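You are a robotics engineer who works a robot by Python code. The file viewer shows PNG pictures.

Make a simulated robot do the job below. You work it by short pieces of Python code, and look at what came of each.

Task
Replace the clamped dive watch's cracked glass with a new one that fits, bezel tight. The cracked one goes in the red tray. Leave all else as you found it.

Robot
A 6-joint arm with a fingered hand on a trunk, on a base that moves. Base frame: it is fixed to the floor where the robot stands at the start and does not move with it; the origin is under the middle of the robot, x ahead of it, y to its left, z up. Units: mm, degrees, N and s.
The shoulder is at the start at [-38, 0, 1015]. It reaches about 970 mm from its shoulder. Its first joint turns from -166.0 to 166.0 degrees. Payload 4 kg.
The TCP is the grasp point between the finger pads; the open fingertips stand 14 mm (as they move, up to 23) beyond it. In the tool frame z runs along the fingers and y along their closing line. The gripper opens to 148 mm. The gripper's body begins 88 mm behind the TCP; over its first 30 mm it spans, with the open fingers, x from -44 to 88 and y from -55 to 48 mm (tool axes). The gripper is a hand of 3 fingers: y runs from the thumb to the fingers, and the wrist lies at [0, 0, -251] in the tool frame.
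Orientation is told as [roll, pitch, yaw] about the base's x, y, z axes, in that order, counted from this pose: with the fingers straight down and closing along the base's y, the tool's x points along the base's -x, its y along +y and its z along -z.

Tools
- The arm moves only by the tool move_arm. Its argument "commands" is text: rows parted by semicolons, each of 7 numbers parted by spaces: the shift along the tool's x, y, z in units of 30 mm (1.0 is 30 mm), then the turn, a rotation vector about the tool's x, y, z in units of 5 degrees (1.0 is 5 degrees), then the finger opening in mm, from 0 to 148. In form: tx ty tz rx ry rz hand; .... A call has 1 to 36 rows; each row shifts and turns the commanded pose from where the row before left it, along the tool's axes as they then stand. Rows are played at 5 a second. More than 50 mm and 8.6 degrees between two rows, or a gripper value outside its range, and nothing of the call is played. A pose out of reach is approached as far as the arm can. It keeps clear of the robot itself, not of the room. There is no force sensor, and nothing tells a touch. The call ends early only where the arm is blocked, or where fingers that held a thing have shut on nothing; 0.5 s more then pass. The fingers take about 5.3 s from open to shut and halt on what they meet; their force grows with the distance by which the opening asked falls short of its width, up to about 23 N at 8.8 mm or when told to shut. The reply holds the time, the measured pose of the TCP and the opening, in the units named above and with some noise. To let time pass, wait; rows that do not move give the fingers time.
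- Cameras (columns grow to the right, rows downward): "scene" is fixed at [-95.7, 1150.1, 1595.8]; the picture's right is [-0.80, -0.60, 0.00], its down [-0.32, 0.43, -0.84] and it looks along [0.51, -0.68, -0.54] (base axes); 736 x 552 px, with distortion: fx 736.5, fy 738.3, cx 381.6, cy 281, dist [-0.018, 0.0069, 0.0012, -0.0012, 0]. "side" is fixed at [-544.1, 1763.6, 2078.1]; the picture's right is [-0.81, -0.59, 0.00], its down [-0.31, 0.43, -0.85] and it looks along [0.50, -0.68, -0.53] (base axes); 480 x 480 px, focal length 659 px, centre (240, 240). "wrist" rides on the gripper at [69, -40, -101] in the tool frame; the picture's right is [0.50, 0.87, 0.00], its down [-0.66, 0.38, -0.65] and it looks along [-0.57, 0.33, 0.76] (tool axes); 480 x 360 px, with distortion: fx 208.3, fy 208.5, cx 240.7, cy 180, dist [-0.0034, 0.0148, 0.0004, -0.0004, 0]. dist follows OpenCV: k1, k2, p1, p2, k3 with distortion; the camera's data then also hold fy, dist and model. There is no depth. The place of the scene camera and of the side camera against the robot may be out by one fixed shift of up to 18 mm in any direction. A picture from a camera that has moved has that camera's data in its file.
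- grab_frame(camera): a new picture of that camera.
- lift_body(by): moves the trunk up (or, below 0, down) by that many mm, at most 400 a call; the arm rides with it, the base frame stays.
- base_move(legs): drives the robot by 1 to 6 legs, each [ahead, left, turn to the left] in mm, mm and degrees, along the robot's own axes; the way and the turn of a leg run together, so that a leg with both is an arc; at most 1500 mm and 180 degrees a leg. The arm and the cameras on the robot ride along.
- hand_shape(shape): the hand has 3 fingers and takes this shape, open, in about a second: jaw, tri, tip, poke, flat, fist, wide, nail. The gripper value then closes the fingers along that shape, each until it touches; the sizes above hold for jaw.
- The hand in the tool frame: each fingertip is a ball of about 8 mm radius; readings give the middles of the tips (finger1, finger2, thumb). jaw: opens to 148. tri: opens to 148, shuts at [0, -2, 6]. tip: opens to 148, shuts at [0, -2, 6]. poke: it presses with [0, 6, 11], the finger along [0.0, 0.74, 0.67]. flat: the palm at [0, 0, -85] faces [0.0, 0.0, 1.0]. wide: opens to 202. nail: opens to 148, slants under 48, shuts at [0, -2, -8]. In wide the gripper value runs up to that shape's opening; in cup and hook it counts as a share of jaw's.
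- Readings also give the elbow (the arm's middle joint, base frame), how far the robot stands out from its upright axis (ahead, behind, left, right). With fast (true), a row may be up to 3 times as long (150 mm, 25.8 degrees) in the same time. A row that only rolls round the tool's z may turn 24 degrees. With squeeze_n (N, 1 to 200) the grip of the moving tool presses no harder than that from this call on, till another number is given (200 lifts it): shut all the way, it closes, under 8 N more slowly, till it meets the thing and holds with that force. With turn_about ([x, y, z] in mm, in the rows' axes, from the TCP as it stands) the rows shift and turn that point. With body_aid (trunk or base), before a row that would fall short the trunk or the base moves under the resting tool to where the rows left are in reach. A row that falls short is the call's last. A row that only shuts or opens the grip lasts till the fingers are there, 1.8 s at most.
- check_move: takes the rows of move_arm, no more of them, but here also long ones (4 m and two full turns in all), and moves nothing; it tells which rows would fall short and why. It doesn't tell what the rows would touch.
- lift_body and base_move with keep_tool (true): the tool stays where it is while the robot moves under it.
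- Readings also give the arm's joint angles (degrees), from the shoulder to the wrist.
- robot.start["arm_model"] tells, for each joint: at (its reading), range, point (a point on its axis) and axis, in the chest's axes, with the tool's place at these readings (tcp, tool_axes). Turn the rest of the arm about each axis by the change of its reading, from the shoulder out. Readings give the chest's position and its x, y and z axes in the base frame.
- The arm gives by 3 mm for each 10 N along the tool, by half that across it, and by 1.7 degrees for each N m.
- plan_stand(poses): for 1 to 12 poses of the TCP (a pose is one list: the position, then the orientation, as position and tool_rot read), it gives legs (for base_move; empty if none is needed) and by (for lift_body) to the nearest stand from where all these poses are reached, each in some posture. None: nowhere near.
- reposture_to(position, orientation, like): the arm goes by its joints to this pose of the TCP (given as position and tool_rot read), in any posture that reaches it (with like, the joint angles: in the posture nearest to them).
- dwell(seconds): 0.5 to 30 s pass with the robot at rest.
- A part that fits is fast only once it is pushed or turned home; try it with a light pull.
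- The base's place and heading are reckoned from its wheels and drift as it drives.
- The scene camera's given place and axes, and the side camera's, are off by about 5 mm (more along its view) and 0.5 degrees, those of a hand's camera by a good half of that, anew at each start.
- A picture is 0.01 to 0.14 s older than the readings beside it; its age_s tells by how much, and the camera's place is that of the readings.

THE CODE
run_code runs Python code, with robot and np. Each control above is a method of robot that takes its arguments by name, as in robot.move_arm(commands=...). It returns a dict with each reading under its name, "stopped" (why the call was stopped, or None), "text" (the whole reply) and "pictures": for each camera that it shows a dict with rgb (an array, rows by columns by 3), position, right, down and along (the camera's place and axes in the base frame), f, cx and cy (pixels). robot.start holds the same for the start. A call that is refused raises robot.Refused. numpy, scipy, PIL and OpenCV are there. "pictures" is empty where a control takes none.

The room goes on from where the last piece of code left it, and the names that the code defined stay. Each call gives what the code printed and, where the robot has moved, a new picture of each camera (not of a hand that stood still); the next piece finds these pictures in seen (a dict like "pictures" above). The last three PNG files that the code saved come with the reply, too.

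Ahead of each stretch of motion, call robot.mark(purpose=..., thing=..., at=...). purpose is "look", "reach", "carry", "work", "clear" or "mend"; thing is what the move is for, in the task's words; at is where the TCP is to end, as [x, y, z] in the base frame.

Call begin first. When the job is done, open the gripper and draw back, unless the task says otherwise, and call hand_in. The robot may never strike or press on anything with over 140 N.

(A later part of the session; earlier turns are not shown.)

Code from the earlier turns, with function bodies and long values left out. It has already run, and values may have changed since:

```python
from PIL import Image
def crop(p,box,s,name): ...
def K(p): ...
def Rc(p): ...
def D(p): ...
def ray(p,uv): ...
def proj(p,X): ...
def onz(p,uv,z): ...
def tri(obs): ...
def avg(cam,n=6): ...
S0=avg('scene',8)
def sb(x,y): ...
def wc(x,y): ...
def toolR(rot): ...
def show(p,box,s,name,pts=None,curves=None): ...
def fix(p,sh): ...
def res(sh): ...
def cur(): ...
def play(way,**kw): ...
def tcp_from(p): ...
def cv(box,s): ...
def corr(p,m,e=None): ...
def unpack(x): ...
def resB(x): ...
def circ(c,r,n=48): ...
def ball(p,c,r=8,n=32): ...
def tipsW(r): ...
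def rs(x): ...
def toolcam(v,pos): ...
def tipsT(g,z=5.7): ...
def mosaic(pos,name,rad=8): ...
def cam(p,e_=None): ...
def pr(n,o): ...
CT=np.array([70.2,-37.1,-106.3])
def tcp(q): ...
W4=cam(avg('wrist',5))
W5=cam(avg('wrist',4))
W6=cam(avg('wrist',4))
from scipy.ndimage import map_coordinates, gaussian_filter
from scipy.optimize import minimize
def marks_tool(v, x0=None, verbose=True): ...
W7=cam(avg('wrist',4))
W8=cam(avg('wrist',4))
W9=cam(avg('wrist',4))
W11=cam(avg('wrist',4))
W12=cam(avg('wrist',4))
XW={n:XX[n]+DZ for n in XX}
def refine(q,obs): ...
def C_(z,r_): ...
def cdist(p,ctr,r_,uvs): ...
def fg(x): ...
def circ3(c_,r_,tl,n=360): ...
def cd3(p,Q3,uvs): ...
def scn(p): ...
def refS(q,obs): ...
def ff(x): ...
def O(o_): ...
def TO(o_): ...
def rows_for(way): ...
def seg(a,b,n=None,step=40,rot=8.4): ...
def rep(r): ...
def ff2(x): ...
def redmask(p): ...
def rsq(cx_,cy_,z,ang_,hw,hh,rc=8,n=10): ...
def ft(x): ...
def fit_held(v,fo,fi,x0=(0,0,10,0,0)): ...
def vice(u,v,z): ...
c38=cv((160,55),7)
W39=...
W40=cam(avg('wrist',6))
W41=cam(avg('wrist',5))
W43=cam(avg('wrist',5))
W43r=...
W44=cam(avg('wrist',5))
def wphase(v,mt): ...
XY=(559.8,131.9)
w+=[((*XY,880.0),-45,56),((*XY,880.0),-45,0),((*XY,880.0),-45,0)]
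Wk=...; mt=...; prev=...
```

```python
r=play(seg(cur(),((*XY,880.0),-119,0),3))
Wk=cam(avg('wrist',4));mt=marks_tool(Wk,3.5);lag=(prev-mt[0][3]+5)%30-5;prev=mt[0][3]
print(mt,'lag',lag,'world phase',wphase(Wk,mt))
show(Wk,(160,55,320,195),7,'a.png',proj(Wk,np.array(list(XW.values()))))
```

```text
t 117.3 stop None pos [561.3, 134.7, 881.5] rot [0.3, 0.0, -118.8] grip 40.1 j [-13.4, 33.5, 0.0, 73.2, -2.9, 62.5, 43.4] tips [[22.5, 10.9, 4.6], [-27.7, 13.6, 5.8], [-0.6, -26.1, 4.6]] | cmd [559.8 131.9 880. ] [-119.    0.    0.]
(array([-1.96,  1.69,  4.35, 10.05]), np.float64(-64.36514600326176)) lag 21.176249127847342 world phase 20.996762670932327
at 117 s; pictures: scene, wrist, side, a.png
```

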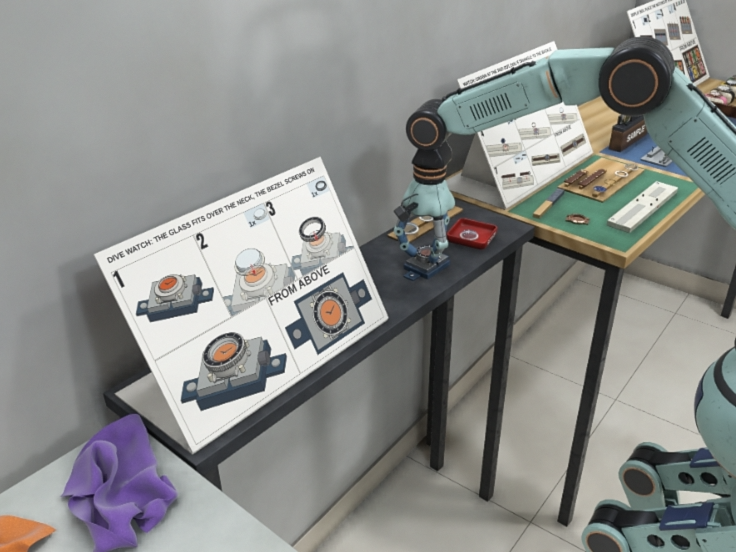

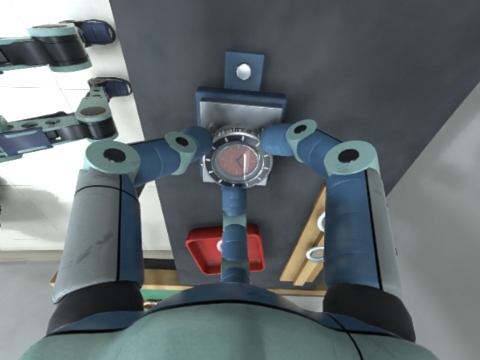

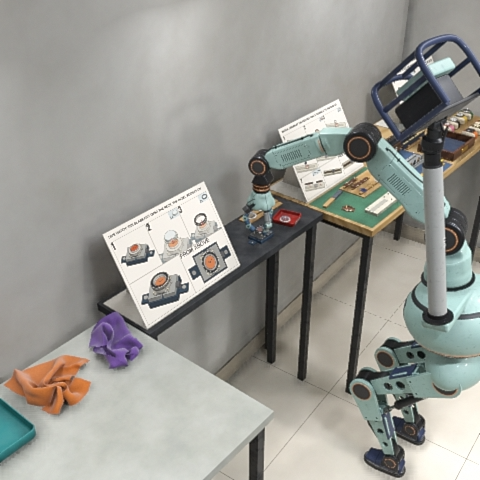

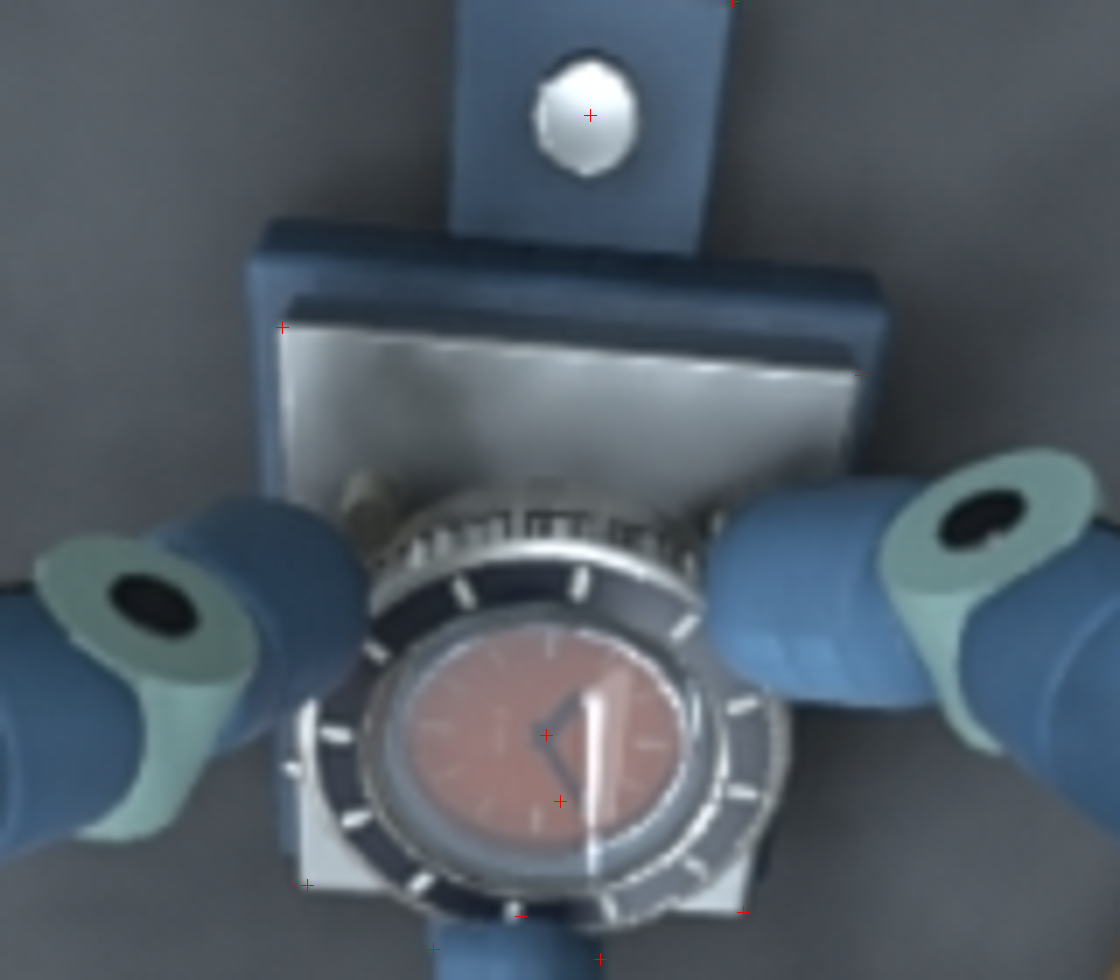

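```python
def dial_h(v,z0):
    mt=marks_tool(v,z0)[0];q=toolcam(v,CT);a=v['rgb'].astype(float);ch=gaussian_filter((a[...,0]-a[...,2]),0.5)
    an=np.linspace(0,2*np.pi,72,endpoint=False)
    def smp(x,rr):
        Q=np.c_[mt[0]+.5*x[1]+rr*np.cos(an),mt[1]+.866*x[1]+rr*np.sin(an),np.full(72,mt[2]+x[0])];uv=proj(q,Q)
        return map_coordinates(ch,[uv[:,1],uv[:,0]],order=3,prefilter=False)
    f=lambda x:-np.mean(smp(x,x[2]-.7)-smp(x,x[2]+.7))
    o=minimize(f,[5,0,12.5],method='Nelder-Mead',options=dict(initial_simplex=np.array([5,0,12.5])+np.vstack([np.zeros(3),np.eye(3)*.7])))
    return o.x
for n,v,z0 in [('W4 0',W4,3),('W5 0',W5,3),('W6 120',W6,3),('W7 225',W7,3),('W8 331',W8,3),('W9 331',W9,2),('W11 490',W11,3),('W12 598',W12,3),('W39 start',W39,11),('W40 105',W40,11),('W41 334',W41,12),('W43 334',W43,5),('W44 559',W44,3.5),('now 745',Wk,4)]:
    print(n,dial_h(v,z0))
```

```text
W4 0 [ 2.83 -0.25 12.74]
W5 0 [ 2.81 -0.26 12.78]
W6 120 [ 2.69  0.04 12.79]
W7 225 [ 3.18  0.02 12.9 ]
W8 331 [ 3.56 -0.09 12.96]
W9 331 [ 3.49 -0.22 12.71]
W11 490 [ 4.13 -0.21 12.63]
W12 598 [ 3.78 -0.18 12.64]
W39 start [ 4.36 -0.13 12.83]
W40 105 [ 4.06 -0.03 12.89]
W41 334 [ 3.66 -0.18 12.81]
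W43 334 [ 3.78 -0.11 12.83]
W44 559 [ 3.15 -0.08 12.56]
now 745 [ 2.67  0.14 12.76]
at 117 s; pictures: none, as the robot has not moved
```

```python
XY=(559.7,131.9)
r=play([((*XY,880.0),-119,54),((*XY,880.7),-112,54),((*XY,880.7),-112,54),((*XY,880.7),-112,0),((*XY,880.7),-112,0)],squeeze_n=15)
Wk=cam(avg('wrist',3));mt=marks_tool(Wk,4);prev=mt[0][3];print(mt,wphase(Wk,mt))
for y in (-124,-136):
    r=play(seg(cur(),((*XY,880.7),y,0),2))
    Wk=cam(avg('wrist',3));mt=marks_tool(Wk,4);lag=(prev-mt[0][3]+9)%30-9;prev=mt[0][3]
    print(y,mt,'lag',lag,'world phase',wphase(Wk,mt))
    if r['stopped']: break
show(Wk,(160,55,320,195),7,'a.png',proj(Wk,np.array(list(XW.values()))))
```

```text
t 120.1 stop None pos [560.8, 132.7, 883.4] rot [0.2, 0.1, -112.3] grip 42.7 j [-13.2, 33.3, 0.0, 73.1, -2.9, 62.7, 36.7] tips [[23.5, 13.5, 5.3], [-24.2, 13.9, 5.4], [-0.3, -27.5, 5.2]] | cmd [559.7 131.9 880.7] -112
(array([ 0.63,  0.36,  6.71, 16.33]), np.float64(-63.75460837024806)) 21.29719919065515
t 120.9 stop None pos [561.1, 131.1, 886.3] rot [0.4, 0.0, -123.9] grip 40.0 j [-13.2, 33.1, 0.0, 72.8, -3.1, 63.1, 48.3] tips [[21.8, 10.7, 4.4], [-19.8, 10.8, 4.6], [-0.3, -22.9, 4.2]] | cmd [559.7 131.9 880.7] [-124.    0.    0.]
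-124 (array([ 1.29, -0.81, 10.59, 14.03]), np.float64(-38.99846626635181)) lag 2.308192904481583 world phase 12.047071124277196
t 121.6 stop None pos [560.0, 129.6, 886.4] rot [0.4, 0.1, -135.7] grip 39.8 j [-13.2, 33.1, 0.0, 72.9, -3.1, 63.1, 60.2] tips [[22.6, 10.8, 4.1], [-18.8, 11.6, 3.6], [-0.3, -22.9, 4.2]] | cmd [559.7 131.9 880.7] [-136.    0.    0.]
-136 (array([-3.17,  0.2 ,  2.83, 10.09]), np.float64(-11.096314698925474)) lag 3.9349609820325675 world phase 4.10378053124569
at 122 s; pictures: scene, wrist, side, a.png
```

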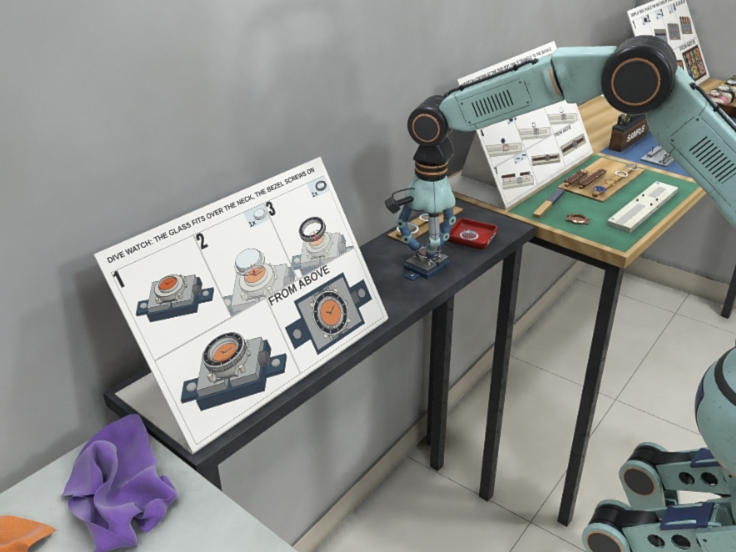

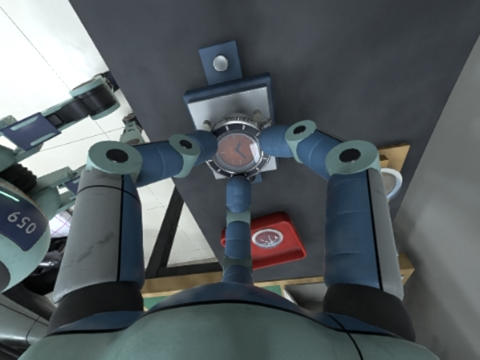

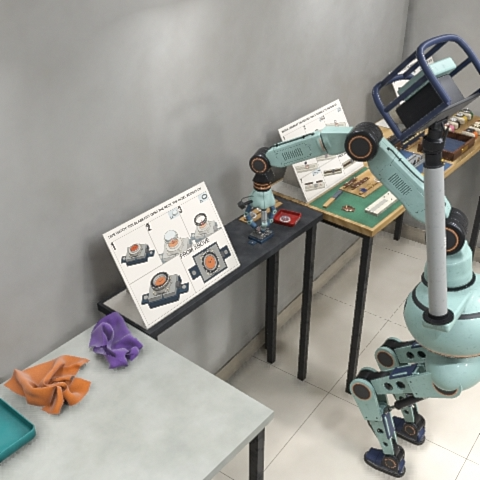

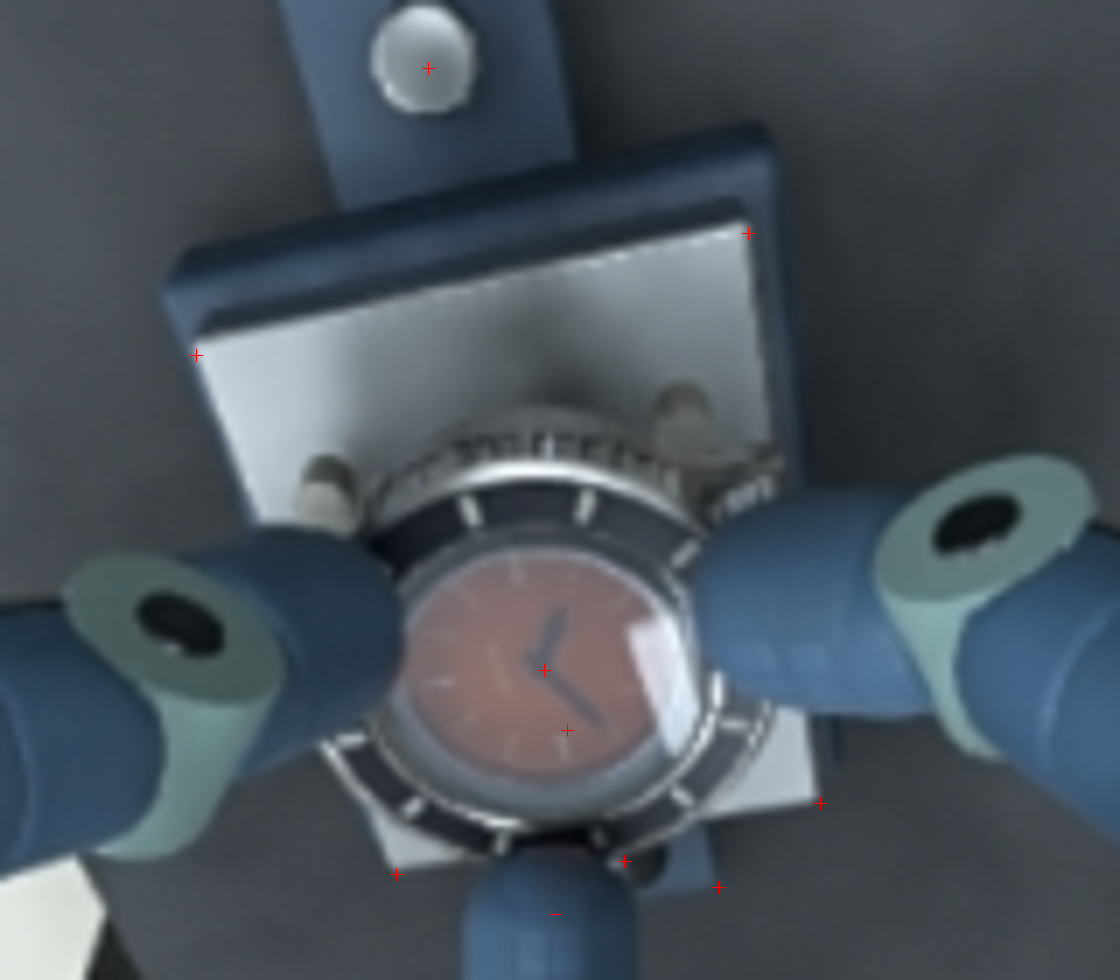

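```python
def mk(v):
    return min((marks_tool(v,z) for z in (3.5,7,10.5)),key=lambda t:t[1])
mt=mk(Wk);prev=mt[0][3];print(mt,wphase(Wk,mt),dial_h(Wk,mt[0][2]))
```

```text
(array([ 1.47, -0.73, 10.67, 12.41]), np.float64(-37.459991496392746)) 1.783871058313565 [ 2.48 -0.26 12.69]
at 122 s; pictures: none, as the robot has not moved
```

```python
for y in (-154,-172,-190,-208,-226,-243):
    r=play(seg(cur(),((*XY,882),y,0),2))
    Wk=cam(avg('wrist',3));mt=mk(Wk);lag=(prev-mt[0][3]+7)%30-7;prev=mt[0][3]
    print(y,mt,'lag',lag,'world phase',wphase(Wk,mt),dial_h(Wk,mt[0][2]))
    if r['stopped'] or lag>6: break
show(Wk,(160,55,320,195),7,'a.png',proj(Wk,np.array(list(XW.values()))))
```

```text
t 122.4 stop None pos [559.8, 132.0, 887.9] rot [0.2, 0.2, -153.8] grip 39.8 j [-13.2, 33.0, 0.0, 73.1, -2.9, 63.1, 78.1] tips [[24.4, 9.3, 4.9], [-18.0, 13.6, 4.3], [-0.3, -23.0, 2.4]] | cmd [559.7 131.9 882. ] [-154.    0.    0.]
-154 (array([ 1.66, -0.22, 11.34, 36.41]), np.float64(-32.947795752765536)) lag 5.999750216265635 world phase 19.720249356653824 [ 2.39  0.16 12.9 ]
t 123.1 stop None pos [559.7, 132.4, 887.9] rot [-0.1, 0.2, -171.4] grip 39.5 j [-13.1, 33.0, 0.0, 73.1, -2.7, 63.1, 95.5] tips [[25.1, 5.1, 3.9], [-16.0, 17.0, 3.8], [0.1, -21.9, 2.1]] | cmd [559.7 131.9 882. ] [-172.    0.    0.]
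-172 (array([ 1.54, -0.47, 10.76, 26.65]), np.float64(-29.375099750108795)) lag 9.758625386252636 world phase 11.973621599840243 [ 2.51  0.24 13.02]
at 123 s; pictures: scene, wrist, side, a.png
```

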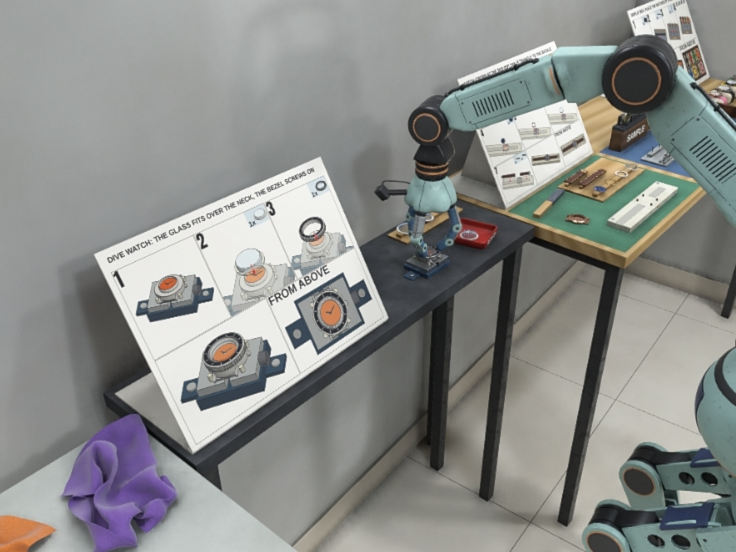

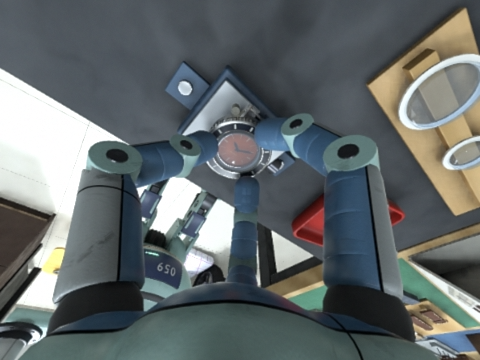

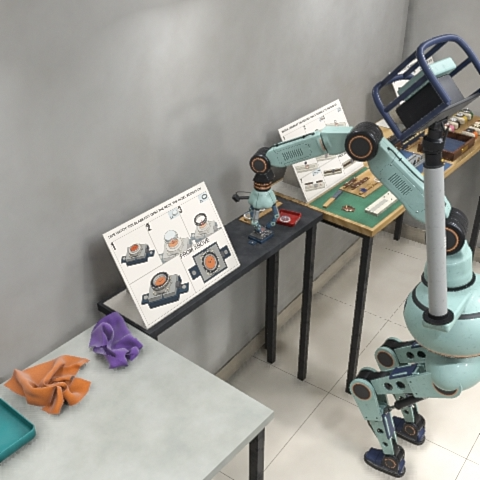

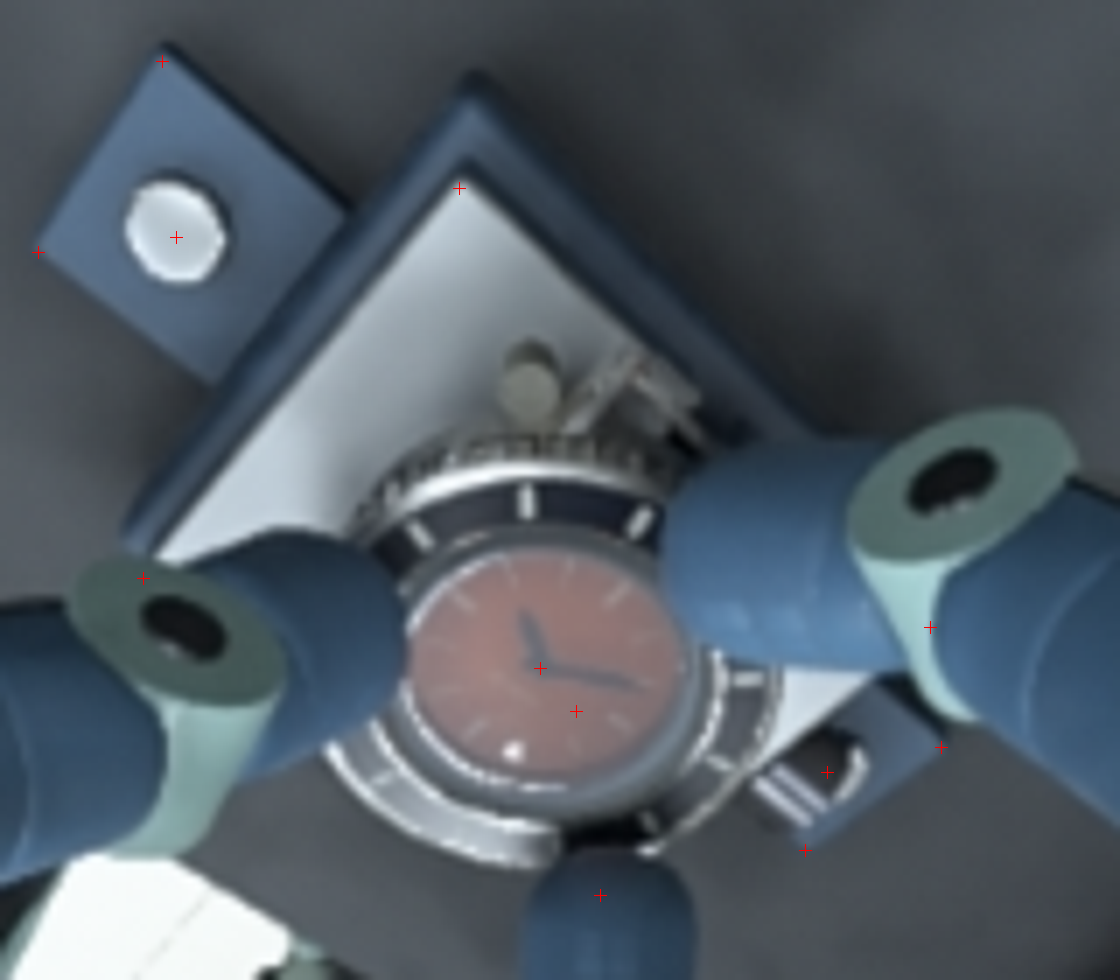

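```python
for y in (-184,):
    r=play(seg(cur(),((*XY,882),y,0),2))
    Wk=cam(avg('wrist',3));mt=mk(Wk);lag=(prev-mt[0][3]+7)%30-7;prev=mt[0][3]
    print(y,mt,'lag',lag,'world phase',wphase(Wk,mt),dial_h(Wk,mt[0][2]))
show(Wk,(160,55,320,195),7,'a.png',proj(Wk,np.array(list(XW.values()))))
```

```text
t 123.7 stop None pos [559.0, 131.4, 887.2] rot [-0.2, 0.1, 177.0] grip 39.7 j [-13.1, 32.9, 0.0, 73.1, -2.6, 63.1, 107.0] tips [[25.9, 5.1, 3.7], [-16.4, 17.3, 3.5], [0.1, -21.9, 2.1]] | cmd [559.7 131.9 882. ] [-184.    0.    0.]
-184 (array([ 1.55, -0.43, 10.68, 23.64]), np.float64(-34.19193197735498)) lag 3.0113114822360423 world phase 3.326877053485873 [ 2.55  0.13 13.06]
at 124 s; pictures: scene, wrist, side, a.png
```

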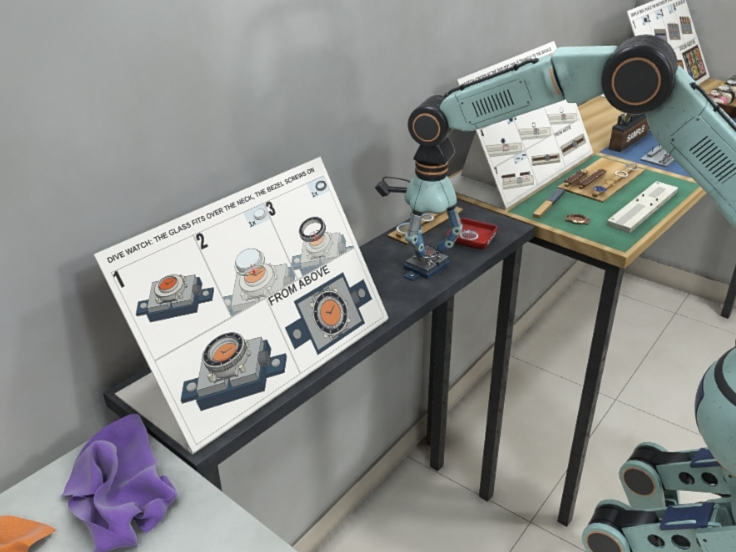

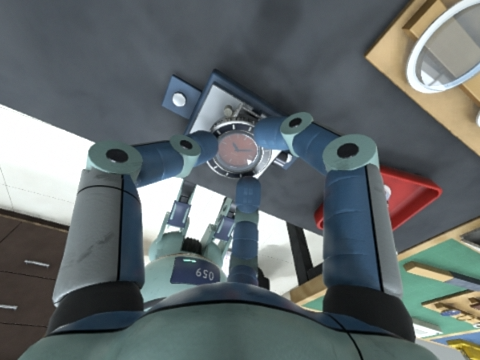

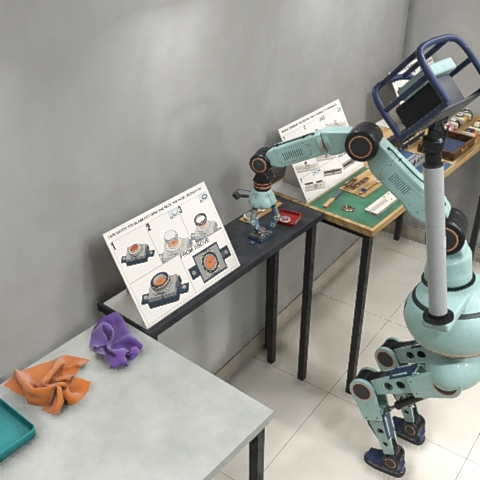

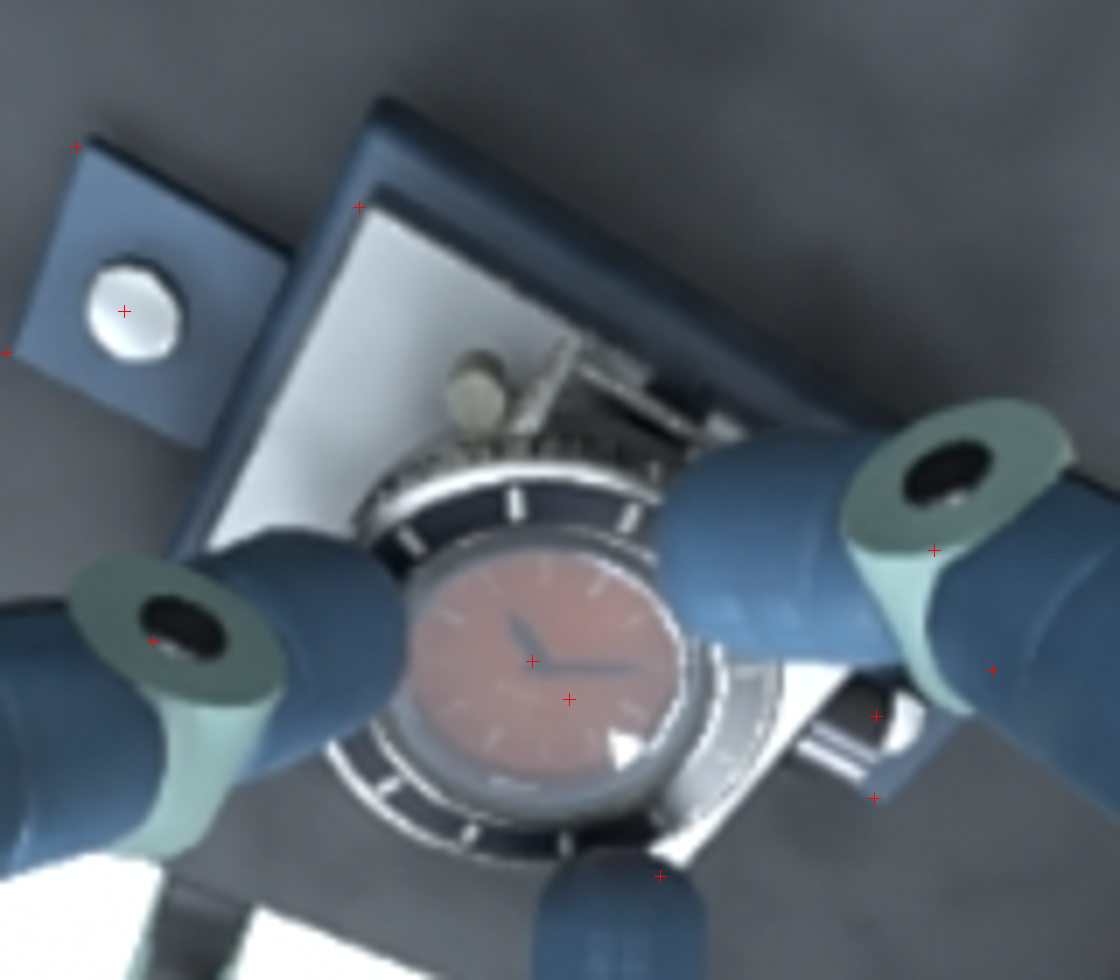

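```python
wp=wphase(Wk,mt)
for y in (-196,-208,-220):
    r=play(seg(cur(),((*XY,882),y,0),2))
    Wk=cam(avg('wrist',3));mt=mk(Wk);w2=wphase(Wk,mt);adv=(wp-w2+8)%30-8;wp=w2
    print(y,mt,'advance',adv,'world phase',w2,dial_h(Wk,mt[0][2]),tcp(Wk))
    if r['stopped'] or adv<4: break
show(Wk,(160,55,320,195),7,'a.png',proj(Wk,np.array(list(XW.values()))))
```

```text
t 124.5 stop None pos [559.5, 131.9, 887.2] rot [-0.3, 0.0, 164.9] grip 39.3 j [-13.1, 33.1, 0.0, 72.9, -2.6, 63.3, 119.3] tips [[25.5, 3.8, 4.0], [-14.7, 20.6, 3.9], [0.1, -21.9, 2.1]] | cmd [559.7 131.9 882. ] [-196.    0.    0.]
-196 (array([ 1.02, -0.1 , 10.7 , 18.05]), np.float64(-36.800091803193816)) advance 6.508239734289532 world phase 26.81863731919634 [ 2.63 -0.02 12.86] (array([561.01, 132.83, 888.21]), array([ -0.07,   0.09, 164.87]))
t 125.2 stop None pos [561.4, 132.7, 889.1] rot [-0.1, 0.0, 152.6] grip 38.5 j [-13.0, 33.3, 0.0, 72.3, -2.6, 63.6, 131.4] tips [[24.9, 1.1, 2.6], [-12.9, 22.3, 3.3], [0.1, -21.9, 2.1]] | cmd [559.7 131.9 882. ] [-208.    0.    0.]
-208 (array([-0.77, -0.06, 10.65,  5.8 ]), np.float64(-36.48228964340292)) advance 0.0544216433792144 world phase 26.764215675817127 [ 2.74  0.13 12.87] (array([561.97, 132.11, 888.33]), array([ -0.03,  -0.16, 152.57]))
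at 125 s; pictures: scene, wrist, side, a.png
```

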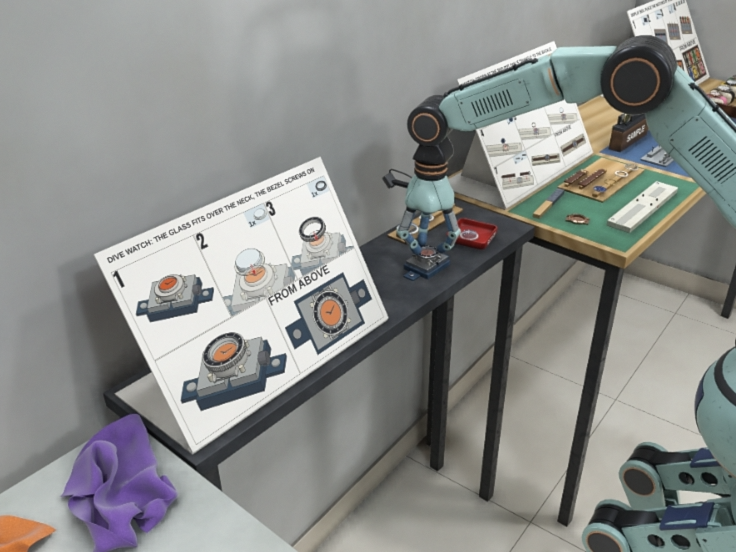

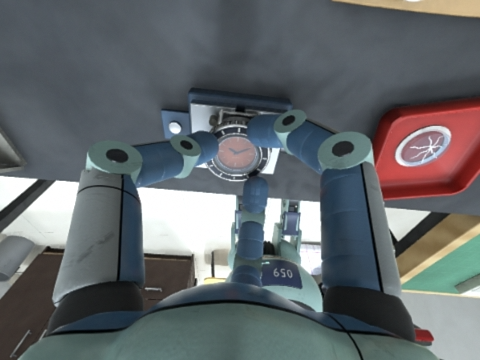

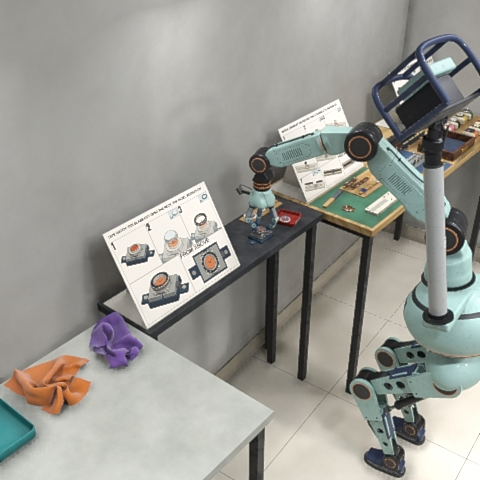

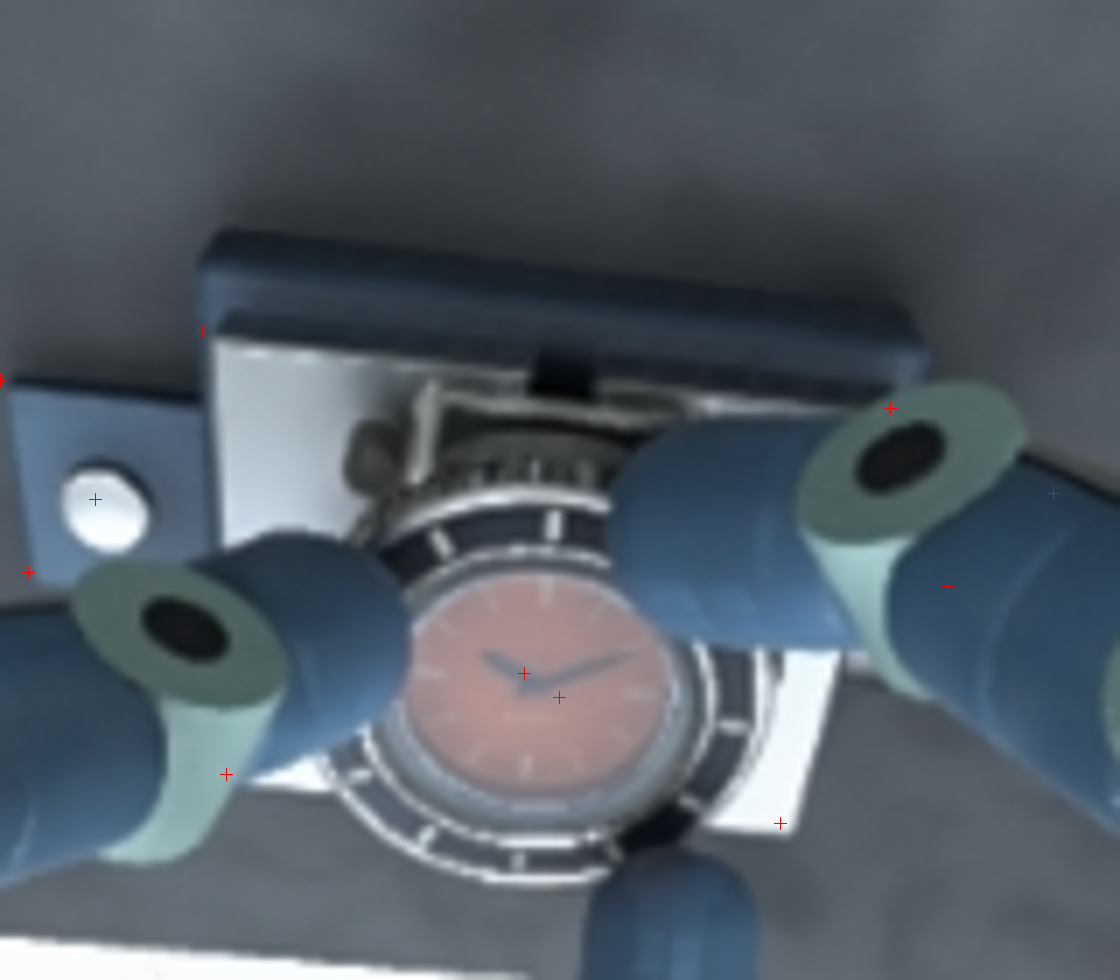

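```python
r=play([((*XY,886),-205,0),((*XY,886),-205,56),((*XY,882),-205,56),((*XY,879.6),-205,56),((*XY,879.6),-205,56)])
Wk=cam(avg('wrist',3));mt=mk(Wk);print('released',mt,wphase(Wk,mt),dial_h(Wk,mt[0][2]))
d=TO(-205)@np.r_[mt[0][:2],0];XY=(XY[0]+d[0]*.7,XY[1]+d[1]*.7);z=879.6-(mt[0][2]-3.0)
r=play([((*XY,z),-205,51),((*XY,z),-205,0),((*XY,z),-205,0),((*XY,z),-211,0),((*XY,z),-217,0),((*XY,z),-223,0),((*XY,z),-227,0)],squeeze_n=200)
Wk=cam(avg('wrist',3));mt=mk(Wk);print('twisted',mt,wphase(Wk,mt),dial_h(Wk,mt[0][2]),tcp(Wk))
show(Wk,(160,55,320,195),7,'a.png',proj(Wk,np.array(list(XW.values()))))
```

```text
t 127.0 stop None pos [559.5, 133.0, 881.2] rot [-0.1, 0.2, 154.8] grip 55.6 j [-13.3, 33.4, 0.0, 73.3, -2.9, 62.4, 129.6] tips [[30.9, 18.7, 6.1], [-32.2, 18.5, 5.5], [0.0, -35.8, 5.0]] | cmd [559.7 131.9 879.6] -205
released (array([1.33, 0.97, 4.12, 7.35]), np.float64(-75.50864239924519)) 27.51854279362294 [ 2.75 -0.01 12.69]
t 129.5 stop None pos [561.7, 131.5, 879.7] rot [0.0, 0.3, 133.3] grip 41.6 j [-13.1, 33.5, 0.0, 73.2, -3.0, 62.3, 150.8] tips [[24.6, 6.8, 4.5], [-22.3, 18.3, 4.7], [0.5, -27.1, 5.5]] | cmd [560.26 130.89 878.48] -227
twisted (array([-1.55,  0.72,  3.28, 16.43]), np.float64(-60.94838264316084)) 26.990207742816096 [ 2.61  0.02 12.71] (array([563.29, 133.6 , 880.28]), array([ -0.17,   0.22, 133.42]))
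at 129 s; pictures: scene, wrist, side, a.png
```

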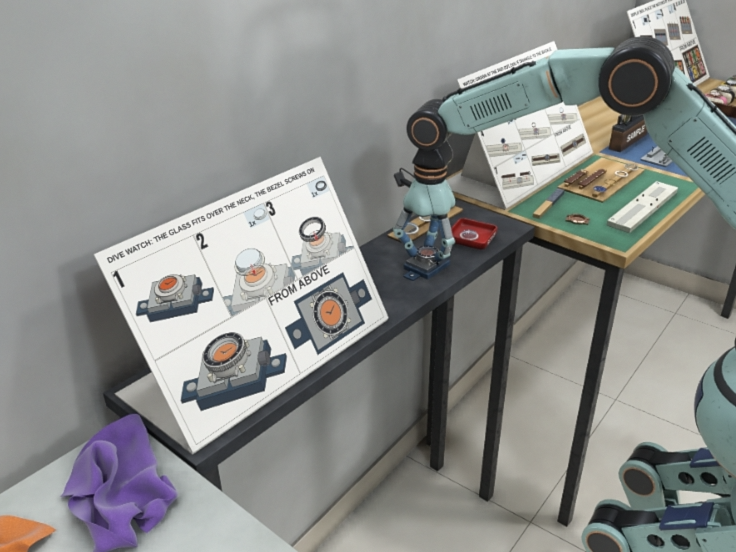

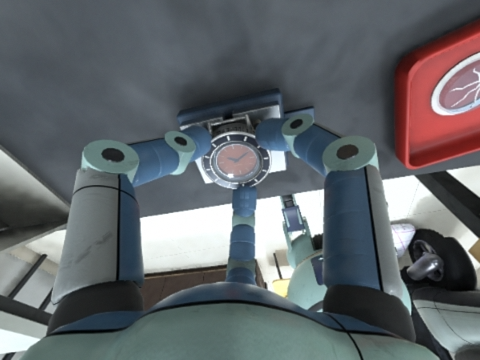

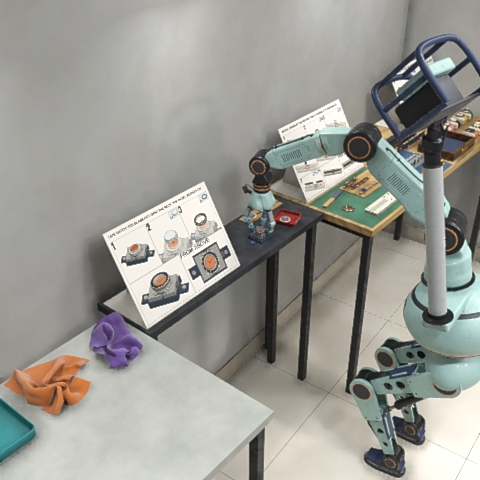

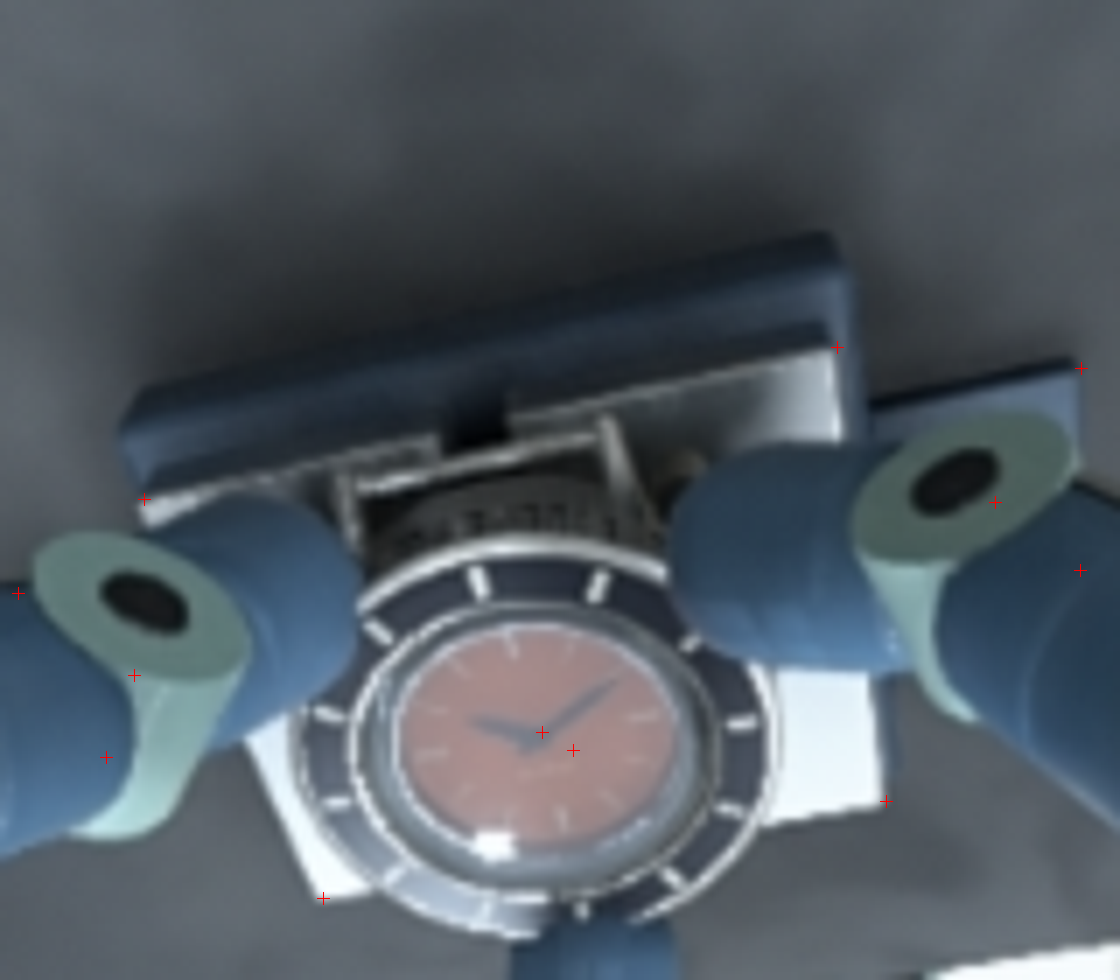

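```python
robot.mark(purpose='clear',thing='bezel',at=[500,118,1000])
w=[((*XY,879.5),-227,62),((*XY,879.5),-227,62),((*XY,888),-227,62),((*XY,910),-227,66),((552,129,942),-227,72),((533,125,972),-227,78),((512,121,992),-227,80),((500,118,1000),-227,80)]
r=play(w)
Wf=cam(avg('wrist',6));Sf=avg('scene',8)
show(Sf,(350,185,520,300),6.5,'a.png')
show(Wf,(150,0,400,130),4.5,'b.png')
d=np.abs(Sf['rgb'].astype(float)-S0['rgb']).max(2)
Image.fromarray(np.clip(3*d,0,255).astype(np.uint8)).resize((1104,828)).save('c.png')
```

```text
t 132.9 stop None pos [499.0, 120.1, 1000.3] rot [0.0, 0.3, 132.9] grip 79.5 j [-14.0, 17.4, 0.0, 80.8, -3.0, 71.0, 152.0] tips [[42.0, 23.9, 5.7], [-40.8, 25.0, 5.5], [-0.1, -48.7, 6.5]] | cmd [ 500.  118. 1000.] -227
at 133 s; pictures: scene, wrist, side, a.png, b.png, c.png
```

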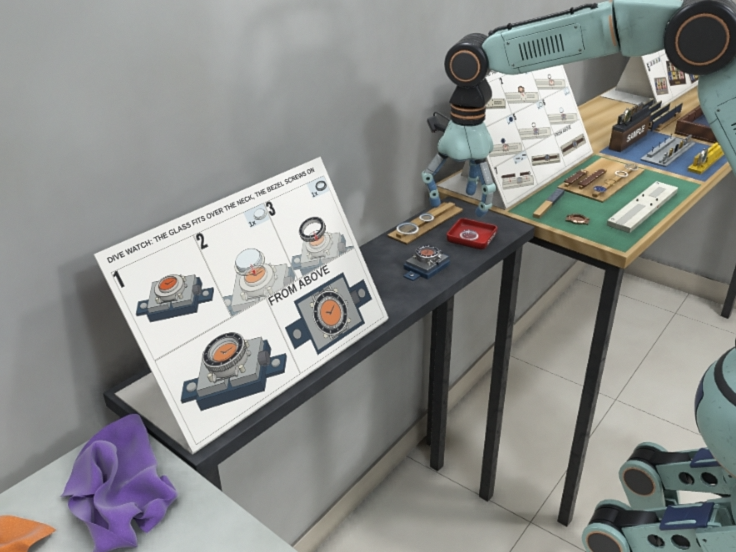

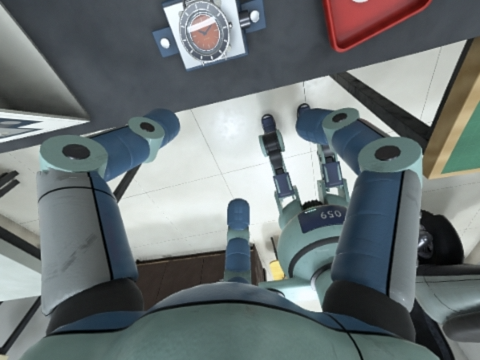

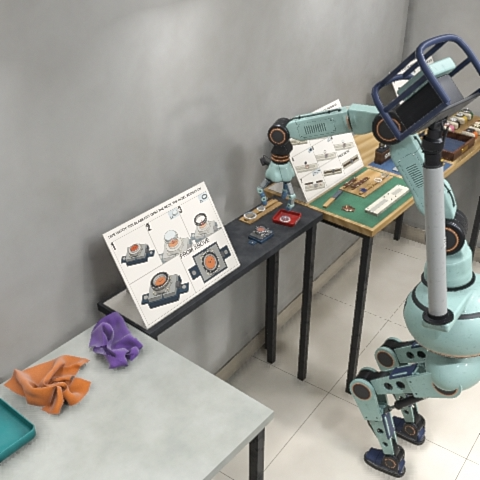

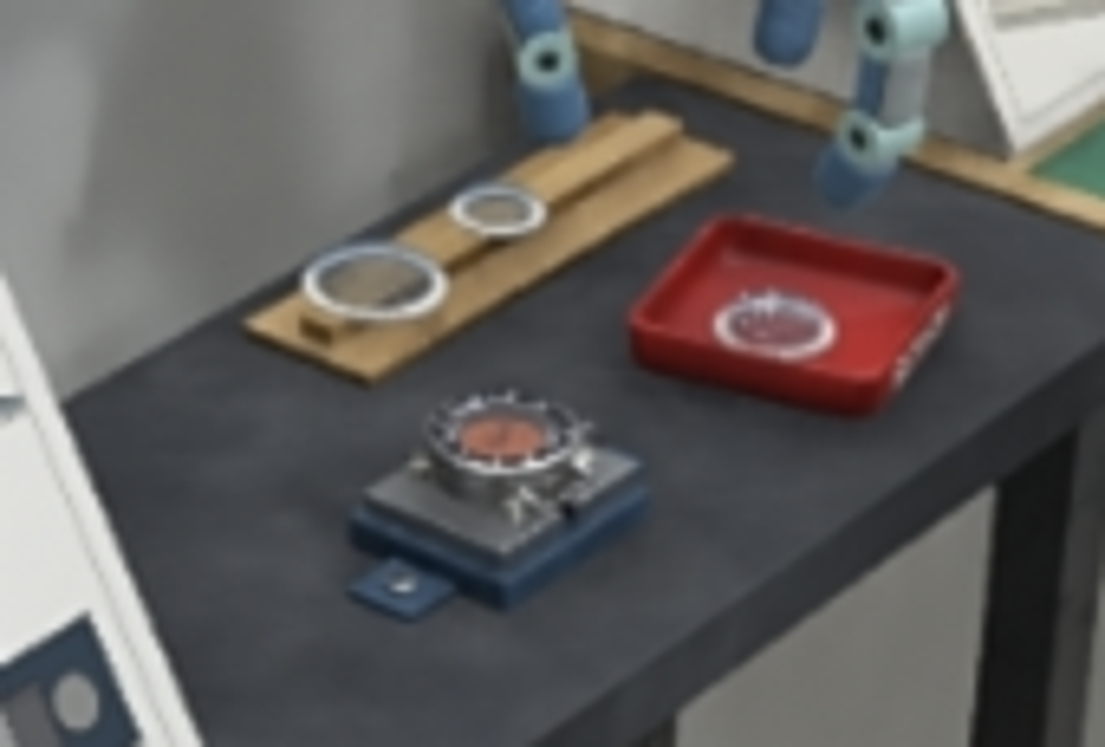

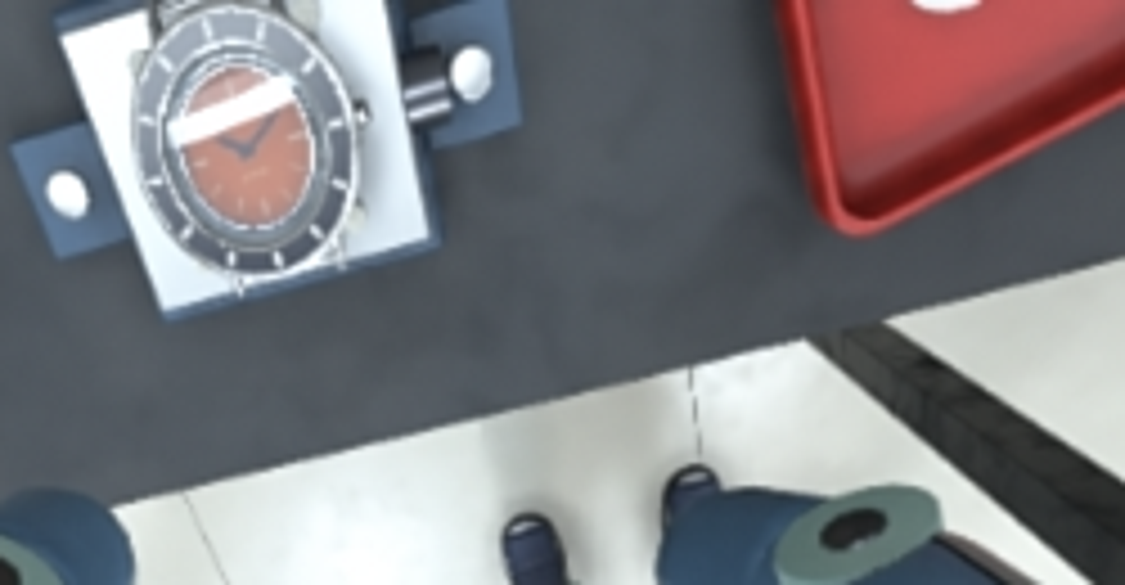

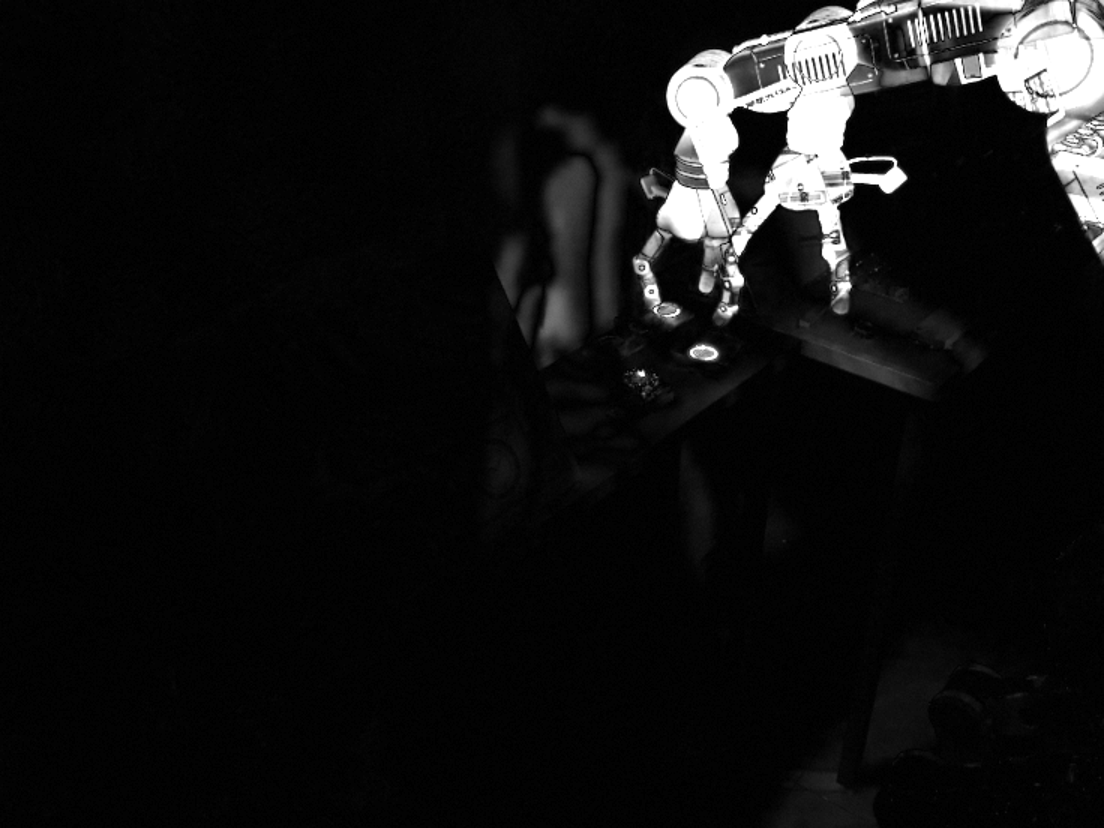

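Request:
hand_in()

```text
Handed in.
```

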